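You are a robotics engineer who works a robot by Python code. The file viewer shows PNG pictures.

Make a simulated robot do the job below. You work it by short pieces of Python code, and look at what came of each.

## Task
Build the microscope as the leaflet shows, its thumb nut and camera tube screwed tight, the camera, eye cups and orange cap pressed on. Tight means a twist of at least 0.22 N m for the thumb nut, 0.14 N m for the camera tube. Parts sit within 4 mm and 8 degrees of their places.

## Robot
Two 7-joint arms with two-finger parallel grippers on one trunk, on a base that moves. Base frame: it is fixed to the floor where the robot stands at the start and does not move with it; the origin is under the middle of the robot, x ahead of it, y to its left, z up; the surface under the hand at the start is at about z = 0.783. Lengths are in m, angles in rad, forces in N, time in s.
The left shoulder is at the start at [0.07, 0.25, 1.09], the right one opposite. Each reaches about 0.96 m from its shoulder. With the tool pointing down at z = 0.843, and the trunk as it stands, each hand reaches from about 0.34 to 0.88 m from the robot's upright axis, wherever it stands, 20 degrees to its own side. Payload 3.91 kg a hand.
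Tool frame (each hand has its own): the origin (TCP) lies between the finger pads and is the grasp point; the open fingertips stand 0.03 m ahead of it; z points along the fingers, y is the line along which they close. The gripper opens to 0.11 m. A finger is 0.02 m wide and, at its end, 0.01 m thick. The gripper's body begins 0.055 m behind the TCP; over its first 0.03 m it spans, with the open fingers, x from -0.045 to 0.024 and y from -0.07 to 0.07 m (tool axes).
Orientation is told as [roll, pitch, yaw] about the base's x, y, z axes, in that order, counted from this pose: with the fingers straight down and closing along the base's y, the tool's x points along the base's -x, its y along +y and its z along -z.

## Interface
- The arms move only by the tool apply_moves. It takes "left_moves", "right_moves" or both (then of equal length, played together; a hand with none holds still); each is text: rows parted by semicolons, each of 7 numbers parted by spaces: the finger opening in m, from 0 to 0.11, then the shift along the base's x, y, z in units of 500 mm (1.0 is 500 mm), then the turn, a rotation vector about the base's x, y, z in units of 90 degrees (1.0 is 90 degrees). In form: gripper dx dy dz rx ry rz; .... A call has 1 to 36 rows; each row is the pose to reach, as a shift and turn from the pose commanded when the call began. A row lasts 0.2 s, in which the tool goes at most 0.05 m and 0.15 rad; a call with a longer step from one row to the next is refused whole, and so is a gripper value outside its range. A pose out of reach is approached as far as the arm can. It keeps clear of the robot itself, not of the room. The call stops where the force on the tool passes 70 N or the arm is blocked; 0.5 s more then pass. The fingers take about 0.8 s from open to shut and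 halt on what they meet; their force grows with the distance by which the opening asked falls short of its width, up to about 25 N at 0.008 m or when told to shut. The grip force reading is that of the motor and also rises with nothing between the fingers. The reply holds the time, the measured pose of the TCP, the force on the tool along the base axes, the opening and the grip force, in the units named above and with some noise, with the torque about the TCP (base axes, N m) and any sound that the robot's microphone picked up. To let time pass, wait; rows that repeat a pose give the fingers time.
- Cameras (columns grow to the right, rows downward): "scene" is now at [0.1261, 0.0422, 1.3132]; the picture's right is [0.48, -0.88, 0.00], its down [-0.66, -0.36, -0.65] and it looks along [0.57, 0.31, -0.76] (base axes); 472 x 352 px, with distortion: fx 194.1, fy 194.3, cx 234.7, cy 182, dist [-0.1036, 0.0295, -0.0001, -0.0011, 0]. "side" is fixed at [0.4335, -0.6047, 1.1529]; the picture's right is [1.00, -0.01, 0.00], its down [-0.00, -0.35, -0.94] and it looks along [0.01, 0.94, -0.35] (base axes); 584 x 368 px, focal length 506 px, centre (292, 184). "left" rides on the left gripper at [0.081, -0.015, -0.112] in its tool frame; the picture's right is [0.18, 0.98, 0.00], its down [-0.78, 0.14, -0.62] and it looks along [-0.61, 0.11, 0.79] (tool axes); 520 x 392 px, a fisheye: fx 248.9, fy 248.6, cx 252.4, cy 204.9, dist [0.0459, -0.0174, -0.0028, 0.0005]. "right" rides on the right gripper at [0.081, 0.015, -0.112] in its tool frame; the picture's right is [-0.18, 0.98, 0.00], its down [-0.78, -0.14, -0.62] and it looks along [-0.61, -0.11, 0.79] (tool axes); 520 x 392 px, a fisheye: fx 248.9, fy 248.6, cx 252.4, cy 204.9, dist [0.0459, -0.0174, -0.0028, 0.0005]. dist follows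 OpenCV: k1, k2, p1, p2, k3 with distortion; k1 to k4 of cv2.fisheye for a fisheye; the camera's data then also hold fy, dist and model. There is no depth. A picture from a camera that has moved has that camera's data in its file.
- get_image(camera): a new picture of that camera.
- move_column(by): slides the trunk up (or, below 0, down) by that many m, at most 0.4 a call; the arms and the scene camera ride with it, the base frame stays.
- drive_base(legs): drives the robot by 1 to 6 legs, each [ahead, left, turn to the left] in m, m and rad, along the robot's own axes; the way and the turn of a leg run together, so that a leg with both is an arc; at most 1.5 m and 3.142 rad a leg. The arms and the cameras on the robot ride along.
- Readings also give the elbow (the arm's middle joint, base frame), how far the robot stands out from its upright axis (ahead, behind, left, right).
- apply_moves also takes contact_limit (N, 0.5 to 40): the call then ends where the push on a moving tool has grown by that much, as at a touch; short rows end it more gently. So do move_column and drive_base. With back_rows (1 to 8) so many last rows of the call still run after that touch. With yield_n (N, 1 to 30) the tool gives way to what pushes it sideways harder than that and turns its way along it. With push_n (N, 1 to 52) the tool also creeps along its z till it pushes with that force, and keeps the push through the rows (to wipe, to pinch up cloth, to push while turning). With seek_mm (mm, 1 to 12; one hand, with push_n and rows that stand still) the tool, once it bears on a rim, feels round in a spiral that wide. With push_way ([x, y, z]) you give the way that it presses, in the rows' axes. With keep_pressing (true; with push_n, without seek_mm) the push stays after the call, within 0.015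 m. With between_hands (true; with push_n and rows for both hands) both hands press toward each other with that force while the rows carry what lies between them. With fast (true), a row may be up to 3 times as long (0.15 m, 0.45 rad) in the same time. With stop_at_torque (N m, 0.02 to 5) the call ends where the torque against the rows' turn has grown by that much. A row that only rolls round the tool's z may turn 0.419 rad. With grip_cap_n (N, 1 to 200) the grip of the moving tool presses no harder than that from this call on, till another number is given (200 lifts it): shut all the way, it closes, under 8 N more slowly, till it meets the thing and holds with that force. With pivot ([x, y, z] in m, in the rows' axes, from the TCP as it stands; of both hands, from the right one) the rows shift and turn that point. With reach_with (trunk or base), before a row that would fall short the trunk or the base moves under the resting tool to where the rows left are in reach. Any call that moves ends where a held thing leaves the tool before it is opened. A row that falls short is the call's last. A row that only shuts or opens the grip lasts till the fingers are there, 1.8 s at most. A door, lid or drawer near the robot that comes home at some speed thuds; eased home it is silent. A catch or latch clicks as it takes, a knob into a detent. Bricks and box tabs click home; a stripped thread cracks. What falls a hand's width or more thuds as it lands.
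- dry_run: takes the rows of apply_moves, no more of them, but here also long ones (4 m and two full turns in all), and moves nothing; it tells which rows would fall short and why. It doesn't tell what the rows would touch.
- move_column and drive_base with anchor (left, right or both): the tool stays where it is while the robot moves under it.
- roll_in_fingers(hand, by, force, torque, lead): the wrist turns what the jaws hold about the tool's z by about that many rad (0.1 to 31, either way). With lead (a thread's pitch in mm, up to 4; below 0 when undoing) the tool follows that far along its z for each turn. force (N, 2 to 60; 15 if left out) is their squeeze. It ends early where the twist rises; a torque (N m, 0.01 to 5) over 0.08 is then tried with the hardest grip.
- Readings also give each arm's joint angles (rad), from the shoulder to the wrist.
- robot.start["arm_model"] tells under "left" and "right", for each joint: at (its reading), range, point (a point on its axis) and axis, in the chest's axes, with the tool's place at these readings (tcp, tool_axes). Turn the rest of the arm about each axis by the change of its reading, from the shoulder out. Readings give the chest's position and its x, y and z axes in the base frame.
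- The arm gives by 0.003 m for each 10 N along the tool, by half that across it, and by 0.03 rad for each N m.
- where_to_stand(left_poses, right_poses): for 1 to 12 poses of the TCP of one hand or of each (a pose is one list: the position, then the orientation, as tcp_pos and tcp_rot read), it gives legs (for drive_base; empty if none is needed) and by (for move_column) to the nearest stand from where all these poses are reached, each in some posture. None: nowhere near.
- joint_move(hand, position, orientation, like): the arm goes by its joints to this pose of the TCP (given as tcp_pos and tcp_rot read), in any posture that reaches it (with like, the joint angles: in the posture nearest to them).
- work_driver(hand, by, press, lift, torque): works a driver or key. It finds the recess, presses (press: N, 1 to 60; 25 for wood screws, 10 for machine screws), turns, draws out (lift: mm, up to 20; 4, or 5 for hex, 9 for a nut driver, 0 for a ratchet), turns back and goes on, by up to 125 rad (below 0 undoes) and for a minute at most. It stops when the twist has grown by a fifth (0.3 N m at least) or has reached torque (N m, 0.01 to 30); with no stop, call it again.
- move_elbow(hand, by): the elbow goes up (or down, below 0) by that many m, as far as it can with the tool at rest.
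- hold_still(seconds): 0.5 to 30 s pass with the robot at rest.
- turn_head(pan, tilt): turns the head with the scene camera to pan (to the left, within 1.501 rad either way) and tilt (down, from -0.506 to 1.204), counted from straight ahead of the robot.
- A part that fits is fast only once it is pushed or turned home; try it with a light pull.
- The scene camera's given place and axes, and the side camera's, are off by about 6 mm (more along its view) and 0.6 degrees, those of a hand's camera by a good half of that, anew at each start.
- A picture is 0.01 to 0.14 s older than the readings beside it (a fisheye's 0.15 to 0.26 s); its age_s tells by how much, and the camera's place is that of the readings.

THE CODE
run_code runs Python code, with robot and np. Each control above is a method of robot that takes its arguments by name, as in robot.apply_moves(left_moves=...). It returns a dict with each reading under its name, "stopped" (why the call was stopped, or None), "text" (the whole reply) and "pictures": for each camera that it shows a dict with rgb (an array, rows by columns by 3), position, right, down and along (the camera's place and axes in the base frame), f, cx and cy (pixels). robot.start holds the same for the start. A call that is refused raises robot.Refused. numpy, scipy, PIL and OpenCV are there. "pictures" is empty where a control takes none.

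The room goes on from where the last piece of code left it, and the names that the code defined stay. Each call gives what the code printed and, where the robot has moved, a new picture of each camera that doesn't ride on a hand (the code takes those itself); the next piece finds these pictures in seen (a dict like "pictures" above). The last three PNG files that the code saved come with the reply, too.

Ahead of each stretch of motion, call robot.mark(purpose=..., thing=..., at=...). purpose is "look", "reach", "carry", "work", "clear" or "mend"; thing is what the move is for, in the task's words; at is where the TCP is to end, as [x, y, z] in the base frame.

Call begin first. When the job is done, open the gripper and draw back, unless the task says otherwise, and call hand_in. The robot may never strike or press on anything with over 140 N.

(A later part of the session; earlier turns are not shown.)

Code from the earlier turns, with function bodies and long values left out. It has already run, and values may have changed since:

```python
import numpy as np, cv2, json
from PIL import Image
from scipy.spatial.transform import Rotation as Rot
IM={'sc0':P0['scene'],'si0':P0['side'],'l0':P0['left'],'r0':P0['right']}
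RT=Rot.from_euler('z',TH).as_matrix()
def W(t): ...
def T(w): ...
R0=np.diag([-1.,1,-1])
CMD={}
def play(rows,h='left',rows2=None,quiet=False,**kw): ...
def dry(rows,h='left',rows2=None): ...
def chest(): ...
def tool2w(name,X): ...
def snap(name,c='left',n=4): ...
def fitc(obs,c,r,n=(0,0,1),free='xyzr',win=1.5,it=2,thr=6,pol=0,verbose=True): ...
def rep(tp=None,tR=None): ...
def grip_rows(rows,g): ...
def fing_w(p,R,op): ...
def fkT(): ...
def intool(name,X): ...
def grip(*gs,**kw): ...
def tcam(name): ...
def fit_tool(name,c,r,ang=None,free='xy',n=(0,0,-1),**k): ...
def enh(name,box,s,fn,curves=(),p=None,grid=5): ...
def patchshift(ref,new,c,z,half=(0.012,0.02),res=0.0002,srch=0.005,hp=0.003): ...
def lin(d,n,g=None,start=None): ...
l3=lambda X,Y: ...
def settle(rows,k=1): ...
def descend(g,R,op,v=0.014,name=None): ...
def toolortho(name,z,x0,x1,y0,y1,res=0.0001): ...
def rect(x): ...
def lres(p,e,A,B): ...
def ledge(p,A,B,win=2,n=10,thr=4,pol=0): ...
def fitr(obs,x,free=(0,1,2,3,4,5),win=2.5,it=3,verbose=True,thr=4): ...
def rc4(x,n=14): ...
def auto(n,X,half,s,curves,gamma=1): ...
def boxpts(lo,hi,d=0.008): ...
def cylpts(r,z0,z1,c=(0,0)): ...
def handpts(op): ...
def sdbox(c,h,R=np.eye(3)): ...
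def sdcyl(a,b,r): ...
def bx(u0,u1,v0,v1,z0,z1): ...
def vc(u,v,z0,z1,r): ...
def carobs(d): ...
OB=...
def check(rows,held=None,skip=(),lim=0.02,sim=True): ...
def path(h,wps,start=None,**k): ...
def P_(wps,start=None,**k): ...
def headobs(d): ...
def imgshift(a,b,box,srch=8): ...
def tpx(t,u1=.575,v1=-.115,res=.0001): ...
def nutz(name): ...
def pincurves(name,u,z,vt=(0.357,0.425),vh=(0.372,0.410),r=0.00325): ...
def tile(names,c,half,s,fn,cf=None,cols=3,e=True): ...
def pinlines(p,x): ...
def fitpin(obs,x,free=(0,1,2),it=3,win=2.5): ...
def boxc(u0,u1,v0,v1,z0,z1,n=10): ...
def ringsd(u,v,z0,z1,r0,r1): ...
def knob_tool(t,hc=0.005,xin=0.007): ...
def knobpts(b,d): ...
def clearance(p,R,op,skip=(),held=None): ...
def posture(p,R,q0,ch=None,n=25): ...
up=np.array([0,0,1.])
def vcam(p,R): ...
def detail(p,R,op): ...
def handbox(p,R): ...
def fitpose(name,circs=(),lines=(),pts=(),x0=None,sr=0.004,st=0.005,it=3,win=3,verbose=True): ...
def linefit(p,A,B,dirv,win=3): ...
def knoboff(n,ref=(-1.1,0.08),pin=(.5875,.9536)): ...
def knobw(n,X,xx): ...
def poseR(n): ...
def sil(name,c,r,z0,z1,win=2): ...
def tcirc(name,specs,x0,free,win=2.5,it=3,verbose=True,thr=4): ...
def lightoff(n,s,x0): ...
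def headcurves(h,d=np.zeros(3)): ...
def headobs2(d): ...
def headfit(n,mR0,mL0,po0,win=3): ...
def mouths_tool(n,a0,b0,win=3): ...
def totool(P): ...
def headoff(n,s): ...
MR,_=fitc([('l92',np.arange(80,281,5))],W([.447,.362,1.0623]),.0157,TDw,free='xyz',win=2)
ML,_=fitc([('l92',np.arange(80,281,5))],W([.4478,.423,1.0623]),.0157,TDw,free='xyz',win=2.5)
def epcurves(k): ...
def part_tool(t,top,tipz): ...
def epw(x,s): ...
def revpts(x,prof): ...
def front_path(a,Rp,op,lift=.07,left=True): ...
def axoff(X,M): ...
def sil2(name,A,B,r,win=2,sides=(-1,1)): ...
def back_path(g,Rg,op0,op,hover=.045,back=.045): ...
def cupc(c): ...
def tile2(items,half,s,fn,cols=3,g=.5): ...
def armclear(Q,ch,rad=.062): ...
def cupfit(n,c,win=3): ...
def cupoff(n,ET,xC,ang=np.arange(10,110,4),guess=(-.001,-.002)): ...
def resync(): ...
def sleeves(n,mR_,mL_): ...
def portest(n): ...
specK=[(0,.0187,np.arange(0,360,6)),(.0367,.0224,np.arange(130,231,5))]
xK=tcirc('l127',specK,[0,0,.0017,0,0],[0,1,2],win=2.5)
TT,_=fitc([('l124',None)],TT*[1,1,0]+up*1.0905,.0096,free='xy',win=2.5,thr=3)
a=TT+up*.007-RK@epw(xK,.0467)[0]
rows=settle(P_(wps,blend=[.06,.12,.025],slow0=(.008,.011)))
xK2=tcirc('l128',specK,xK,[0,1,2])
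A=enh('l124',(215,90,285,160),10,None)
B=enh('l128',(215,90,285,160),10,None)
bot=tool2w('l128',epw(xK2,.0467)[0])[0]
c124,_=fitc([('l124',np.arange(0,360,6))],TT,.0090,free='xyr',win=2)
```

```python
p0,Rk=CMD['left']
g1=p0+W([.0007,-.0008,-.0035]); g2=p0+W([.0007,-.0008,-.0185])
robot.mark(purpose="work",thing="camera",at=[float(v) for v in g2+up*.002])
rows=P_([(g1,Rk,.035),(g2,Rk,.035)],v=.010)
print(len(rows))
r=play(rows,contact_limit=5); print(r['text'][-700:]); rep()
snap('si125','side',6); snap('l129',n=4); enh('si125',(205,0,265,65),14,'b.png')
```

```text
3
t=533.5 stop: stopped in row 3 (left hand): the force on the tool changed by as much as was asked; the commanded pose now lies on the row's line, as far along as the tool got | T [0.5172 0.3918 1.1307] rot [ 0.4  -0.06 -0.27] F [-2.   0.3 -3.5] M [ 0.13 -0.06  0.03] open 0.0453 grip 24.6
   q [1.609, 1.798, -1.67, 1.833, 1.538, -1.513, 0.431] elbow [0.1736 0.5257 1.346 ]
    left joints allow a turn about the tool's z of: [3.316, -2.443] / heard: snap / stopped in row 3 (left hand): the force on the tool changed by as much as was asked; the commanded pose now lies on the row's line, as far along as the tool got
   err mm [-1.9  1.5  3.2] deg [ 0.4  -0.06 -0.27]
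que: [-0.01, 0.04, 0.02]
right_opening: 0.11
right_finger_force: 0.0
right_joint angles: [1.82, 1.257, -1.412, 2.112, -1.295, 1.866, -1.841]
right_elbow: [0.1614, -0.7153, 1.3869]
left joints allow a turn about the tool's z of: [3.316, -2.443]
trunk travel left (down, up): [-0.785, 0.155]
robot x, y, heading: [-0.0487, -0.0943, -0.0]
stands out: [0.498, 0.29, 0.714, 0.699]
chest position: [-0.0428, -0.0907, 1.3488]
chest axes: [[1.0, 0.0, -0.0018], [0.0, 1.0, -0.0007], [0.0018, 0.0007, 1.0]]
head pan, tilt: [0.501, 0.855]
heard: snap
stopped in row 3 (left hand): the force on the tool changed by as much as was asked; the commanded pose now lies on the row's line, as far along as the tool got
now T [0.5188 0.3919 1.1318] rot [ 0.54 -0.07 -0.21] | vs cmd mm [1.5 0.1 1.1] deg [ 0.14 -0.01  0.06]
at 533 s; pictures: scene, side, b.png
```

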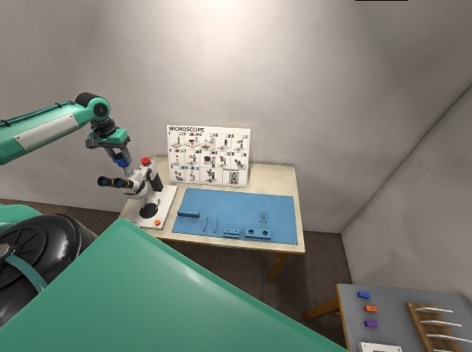

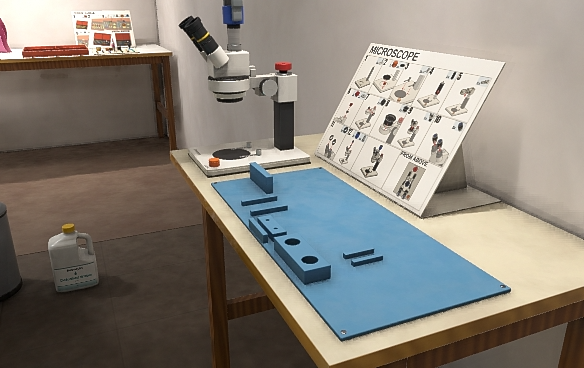

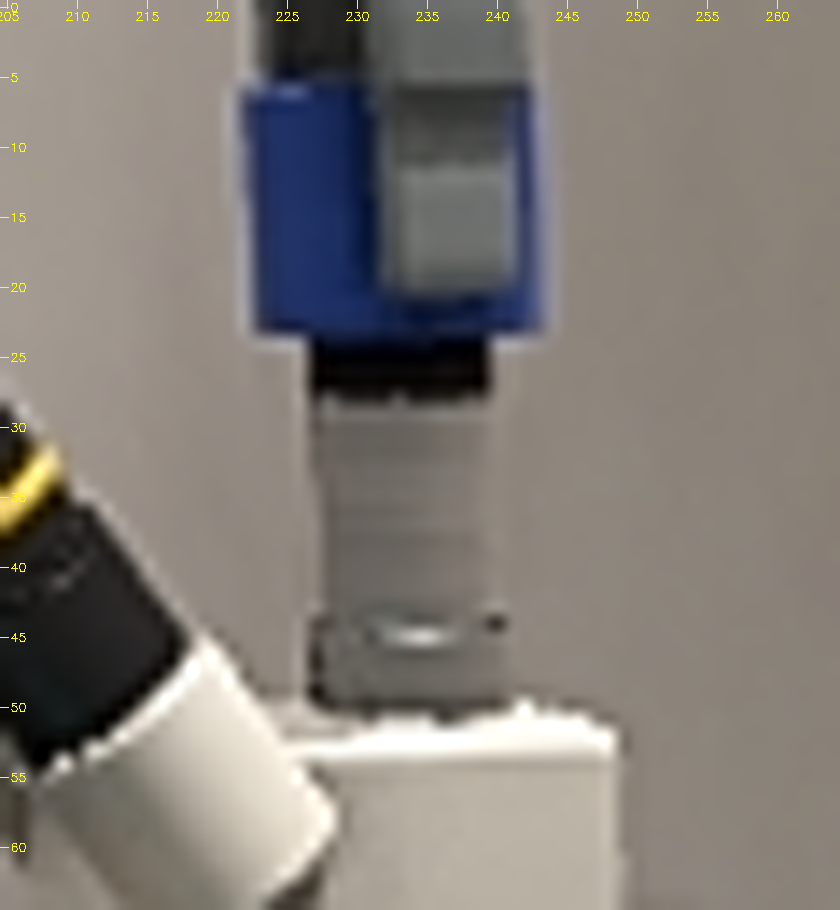

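```python
p1,R1=CMD['left']
robot.mark(purpose="work",thing="camera",at=[float(v) for v in p1-up*.004])
r=play([(p1-up*.0025,R1,.035),(p1-up*.0045,R1,.035),(p1-up*.0045,R1,.035),(p1-up*.0045,R1,.035)])
snap('si126','side',6); rep()
r=play([(p1-up*.002,R1,.035),(p1+up*.0003,R1,.035),(p1+up*.0003,R1,.035),(p1+up*.0003,R1,.035)])
snap('si127','side',6); rep()
A=enh('si126',(210,0,260,65),12,None); B=enh('si127',(210,0,260,65),12,None)
Image.fromarray(np.hstack([A,B])).save('b.png')
print(imgshift('si126','si127',(220,15,246,34),srch=3), imgshift('si124','si127',(205,40,255,75),srch=3))
```

```text
t=534.3 stop: None | T [0.5172 0.3917 1.1306] rot [ 0.4  -0.11 -0.27] F [-0.5  1.2  5.9] M [ 0.08  0.02 -0.01] open 0.0453 grip 24.2
   q [1.606, 1.798, -1.67, 1.829, 1.539, -1.51, 0.429] elbow [0.1736 0.5257 1.346 ]
    left_mean force: [-1.42, 1.02, 6.6] / right_mean force: [-0.33, -0.01, 0.18] / left joints allow a turn about the tool's z of: [3.316, -2.443]
   err mm [-0.  -0.1  4.4] deg [-0.   -0.06 -0.  ]
now T [0.5186 0.3919 1.1318] rot [ 0.51 -0.11 -0.19] | vs cmd mm [1.4 0.1 5.6] deg [ 0.11 -0.06  0.08]
t=535.2 stop: None | T [0.5176 0.3916 1.1307] rot [ 0.4  -0.06 -0.27] F [-1.8  1.  -4.6] M [ 0.04 -0.03  0.  ] open 0.0453 grip 25.6
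   q [1.606, 1.798, -1.667, 1.834, 1.539, -1.513, 0.431] elbow [0.1736 0.5257 1.346 ]
    left_mean force: [-1.91, 0.39, -4.25] / right_mean force: [0.19, -0.03, 0.08] / left joints allow a turn about the tool's z of: [3.316, -2.443]
   err mm [ 0.3 -0.2 -0.3] deg [0. 0. 0.]
now T [0.519  0.3917 1.1319] rot [ 0.5  -0.07 -0.22] | vs cmd mm [ 1.8 -0.1  0.9] deg [ 0.1  -0.01  0.05]
(np.float64(0.25), np.float64(0.0), 0.99) (np.float64(0.25), np.float64(0.0), 0.98)
at 535 s; pictures: scene, side, b.png
```

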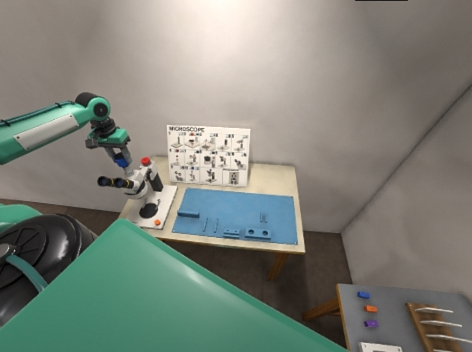

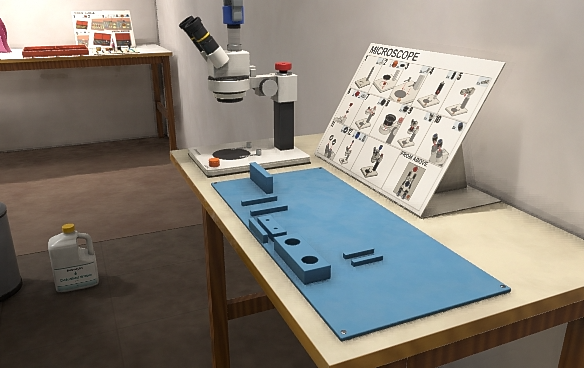

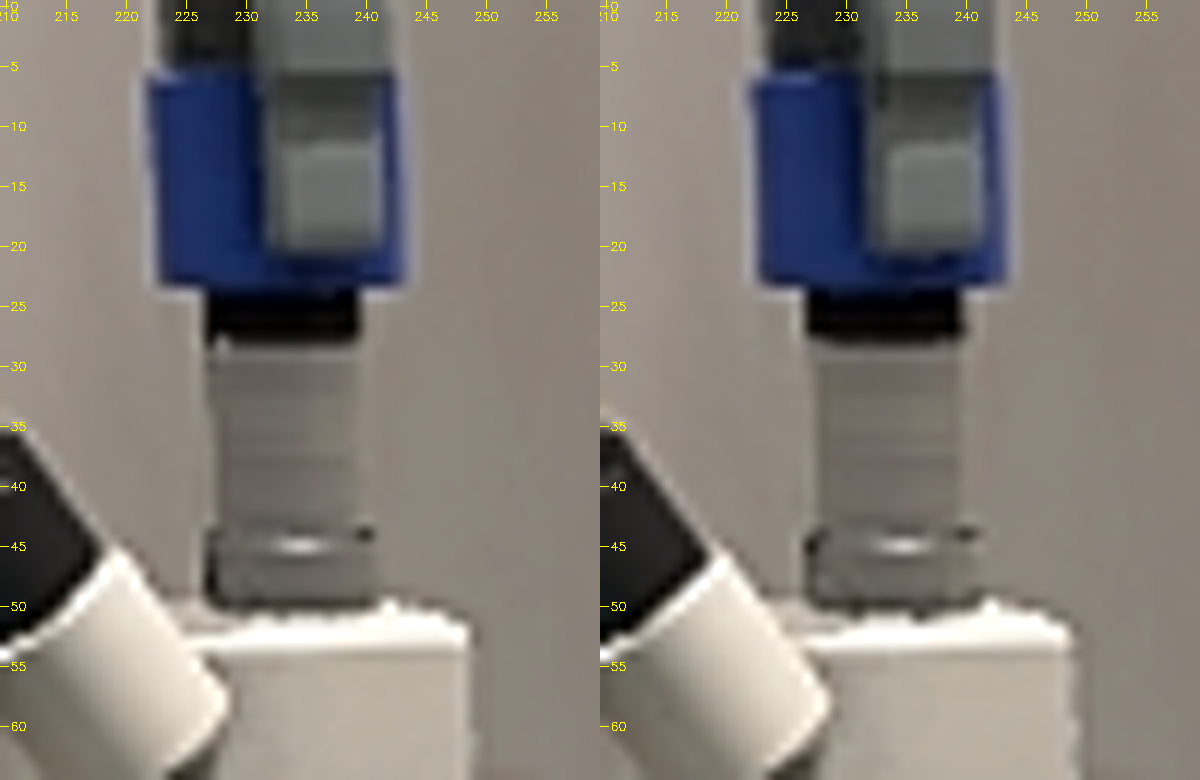

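```python
def _cylcam(P):
    P=np.atleast_2d(P); dr=np.hypot(P[:,0]-.5195,P[:,1]-.3915)-.0225; dz=np.maximum(1.082-P[:,2],P[:,2]-1.13)
    return np.hypot(np.maximum(dr,0),np.maximum(dz,0))+np.minimum(np.maximum(dr,dz),0)
OB['camm']=[_cylcam]
p2,R2=CMD['left']; pn=p2-up*.0018
end=W([.47,.24,1.25])
rel=[(pn,R2,.035),(pn,R2,.066)]
ret=P_([(pn+up*.075,R2,.08),(end,R2,.11)],start=(pn,R2,.066),blend=.03,v=.04)
for p,R,g in rel+ret: print(T(p),round(g,3))
Q=check(rel+ret,lim=.03); dry(rel+ret); print(armclear(Q,chest()))
```

```text
[0.5172 0.3918 1.1292] 0.035
[0.5172 0.3918 1.1292] 0.066
[0.5172 0.3918 1.1417] 0.068
[0.5172 0.3918 1.1668] 0.073
[0.5143 0.3824 1.2019] 0.081
[0.5042 0.3499 1.2168] 0.088
[0.4935 0.3154 1.2273] 0.095
[0.483  0.2819 1.2374] 0.102
[0.4766 0.2611 1.2436] 0.106
[0.4732 0.2504 1.2469] 0.108
[0.4711 0.2435 1.249 ] 0.109
[0.47 0.24 1.25] 0.11
12 rows; near: {'fing-tubem': (11.0, 0), 'fing-camm': (-5.5, 0)}
  q end [ 1.69  1.64 -1.42  2.13  1.7  -1.81  0.89] min margin [1.28 0.77 0.89 0.39 1.16 0.2  2.11]
12 rows: every row is in reach
(0.154, 'cups', 1)
at 535 s; pictures: scene, side
```

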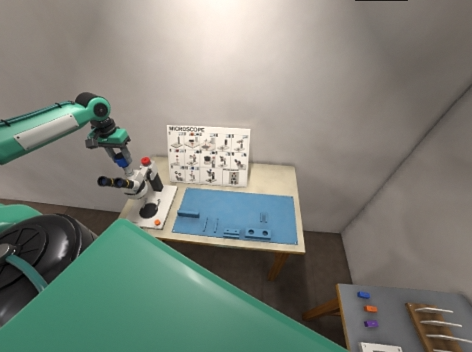

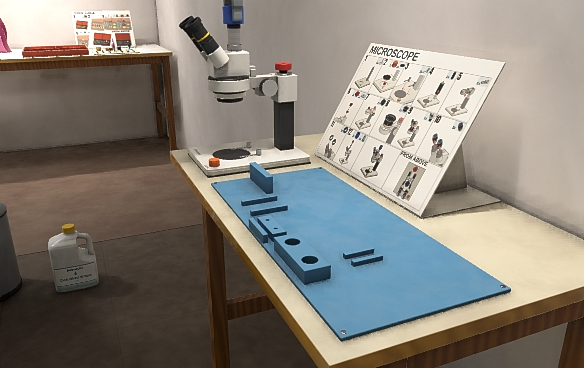

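```python
robot.mark(purpose="clear",thing="camera",at=[float(v) for v in end])
r=play(rel+ret)
snap('l130',n=6); snap('si128','side',10); snap('sc_end','scene',8)
enh('si128',(160,0,320,180),7,'b.png',grid=20)
Image.fromarray(cv2.resize(IM['l130']['rgb'],None,fx=2.4,fy=2.4,interpolation=cv2.INTER_CUBIC)).save('a.png')
enh('sc_end',(85,140,195,240),10,'c.png',grid=20)
```

```text
t=538.8 stop: None | T [0.4714 0.2388 1.2511] rot [ 0.06 -0.34 -0.21] F [ 0.4 -0.5 -0.7] M [ 0.    0.   -0.02] open 0.1093 grip 0.1
   q [1.656, 1.644, -1.37, 2.133, 1.714, -1.812, 0.901] elbow [0.2299 0.5084 1.3501]
    left joints allow a turn about the tool's z of: [3.84, -2.094]
   err mm [ 1.4 -1.2  1.1] deg [-0.34 -0.29  0.06]
at 539 s; pictures: scene, side, b.png, a.png, c.png
```

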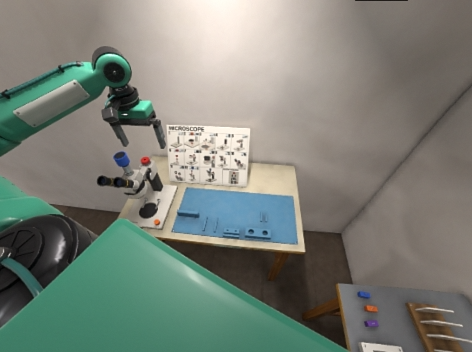

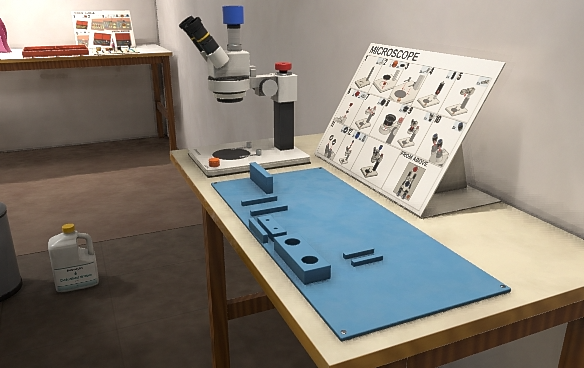

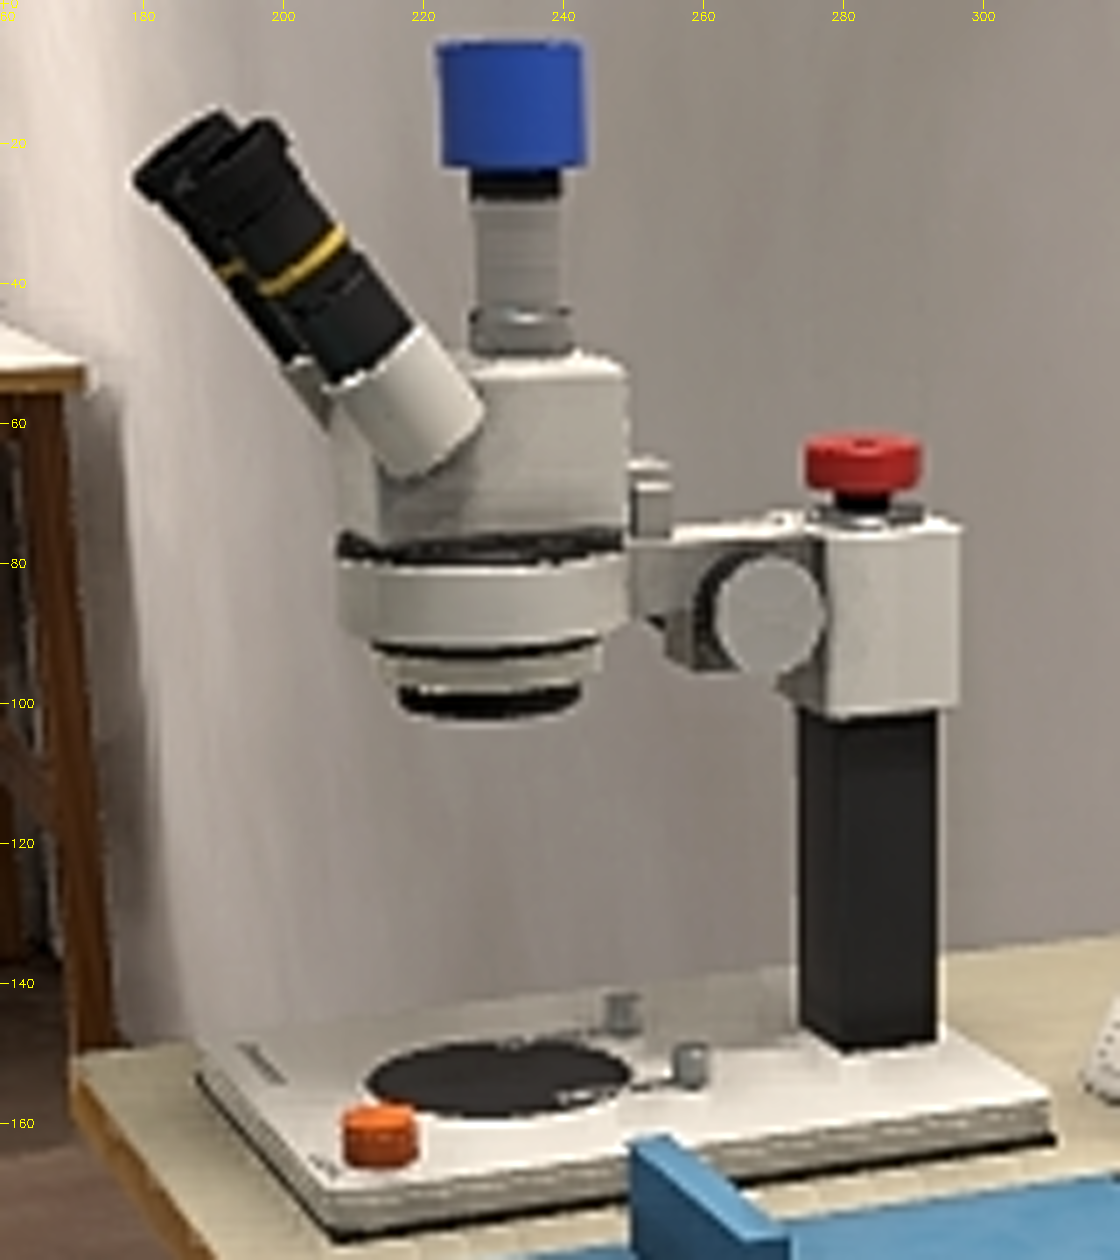

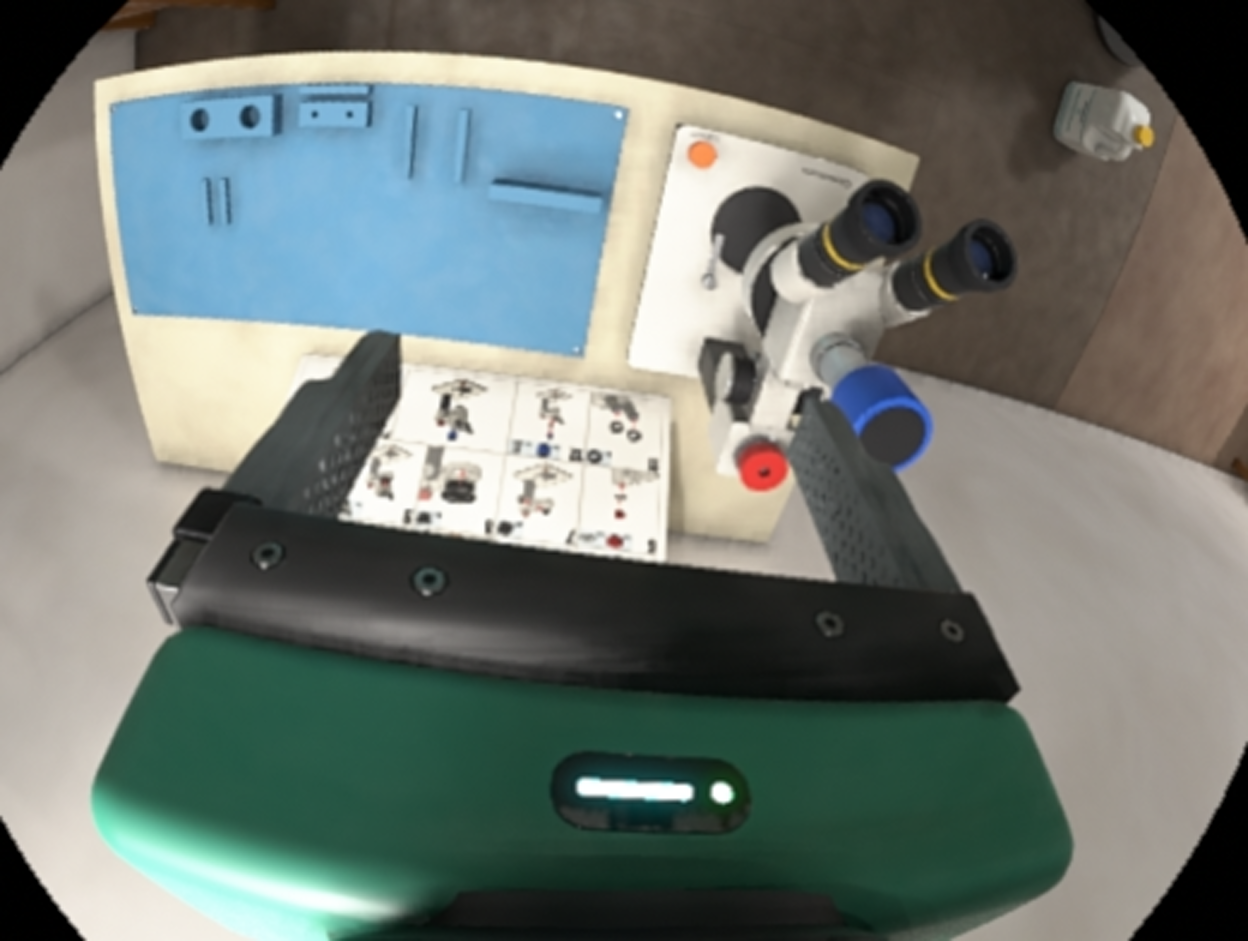

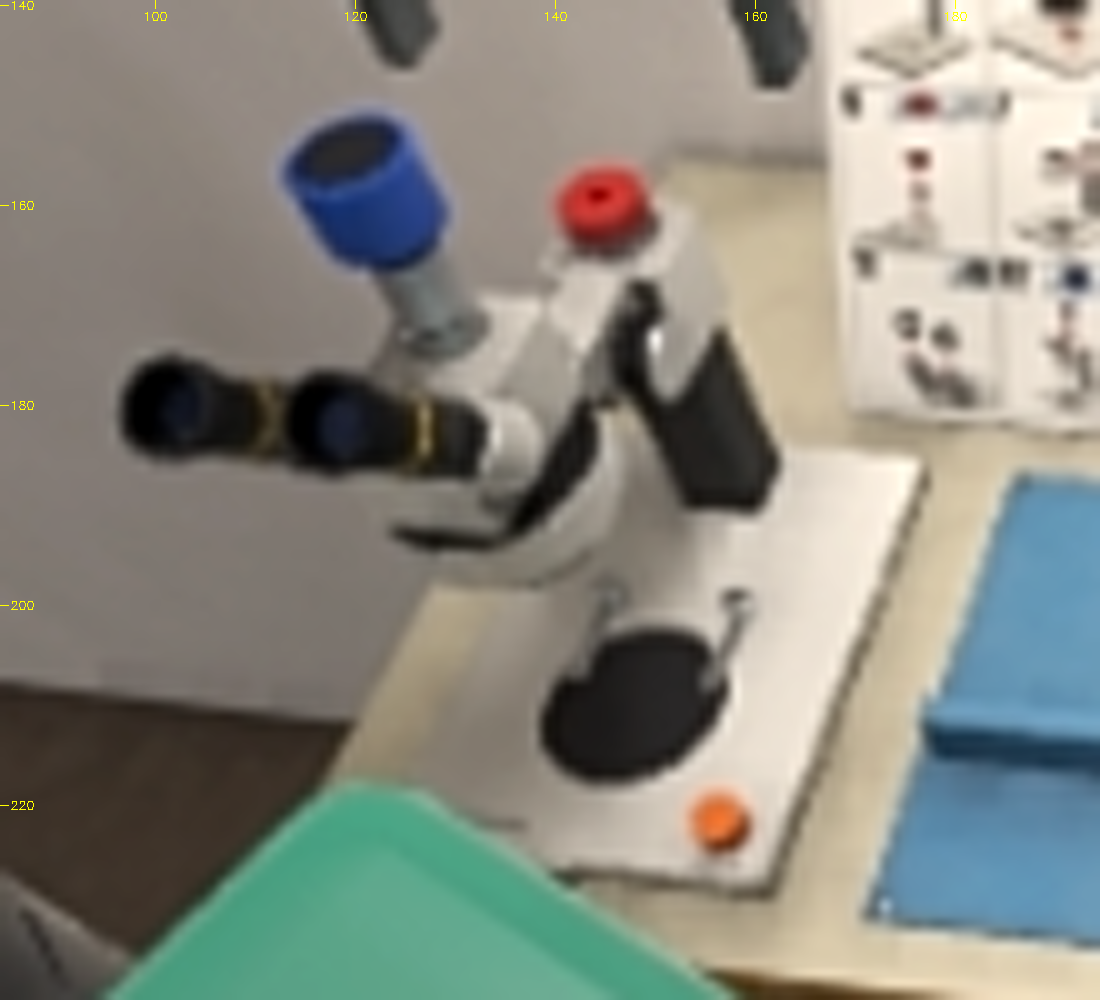

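```python
print('camera',imgshift('si127','si128',(220,18,246,34),srch=3))
for nm,b in (('head',(205,40,255,75)),('cups',(178,14,212,45)),('knob',(258,76,280,98)),('nut',(272,58,296,78)),('base',(186,145,312,178))):
    print(nm,imgshift('si123','si128',b,srch=3))
print(sil('si128',TT,.0225,1.097,1.125))
snap('si129','side',16)
enh('si129',(312,38,510,222),7,'a.png',grid=50)
enh('l130',(255,45,430,215),7,'b.png',grid=50)
```

```text
camera (np.float64(0.0), np.float64(0.0), 0.93)
head (np.float64(0.25), np.float64(-0.25), 0.93)
cups (np.float64(0.25), np.float64(0.0), 0.99)
knob (np.float64(0.0), np.float64(0.0), 0.99)
nut (np.float64(0.0), np.float64(0.0), 1.0)
base (np.float64(0.0), np.float64(0.0), 0.99)
([np.float64(0.23), np.float64(-0.66)], 'mid -0.22', 'r 22.05', array([ 0.9543, -0.299 ,  0.    ]))
at 539 s; pictures: a.png, b.png
```

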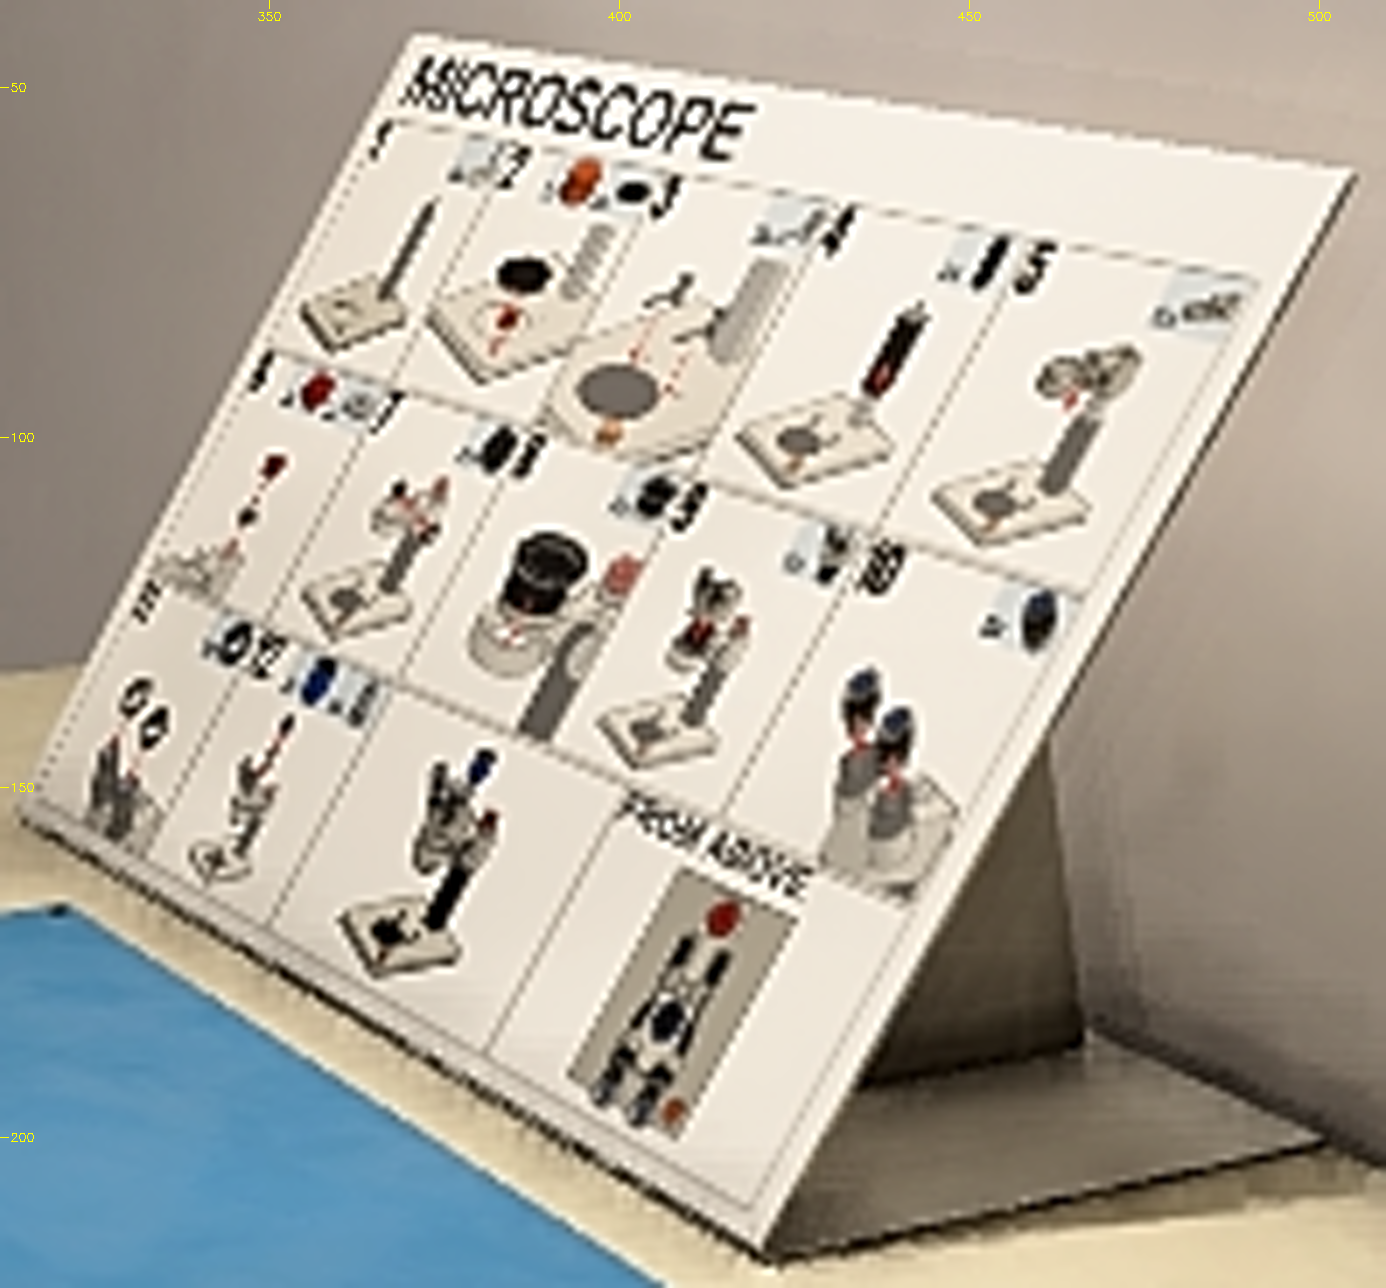

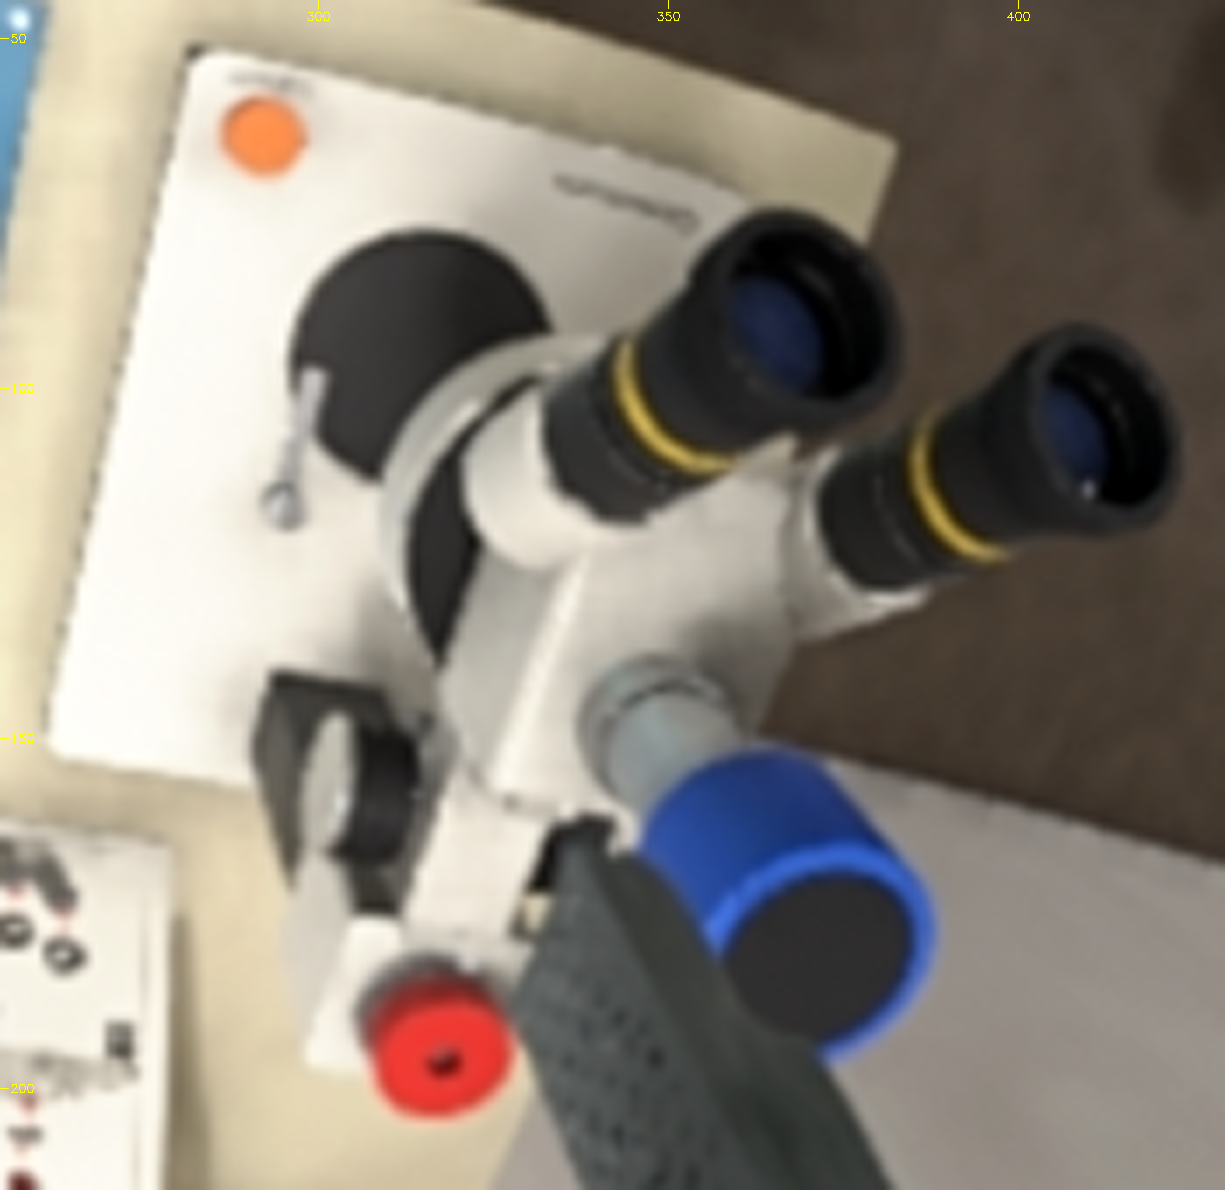

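Request:
hand_in()

```text
Handed in.
```

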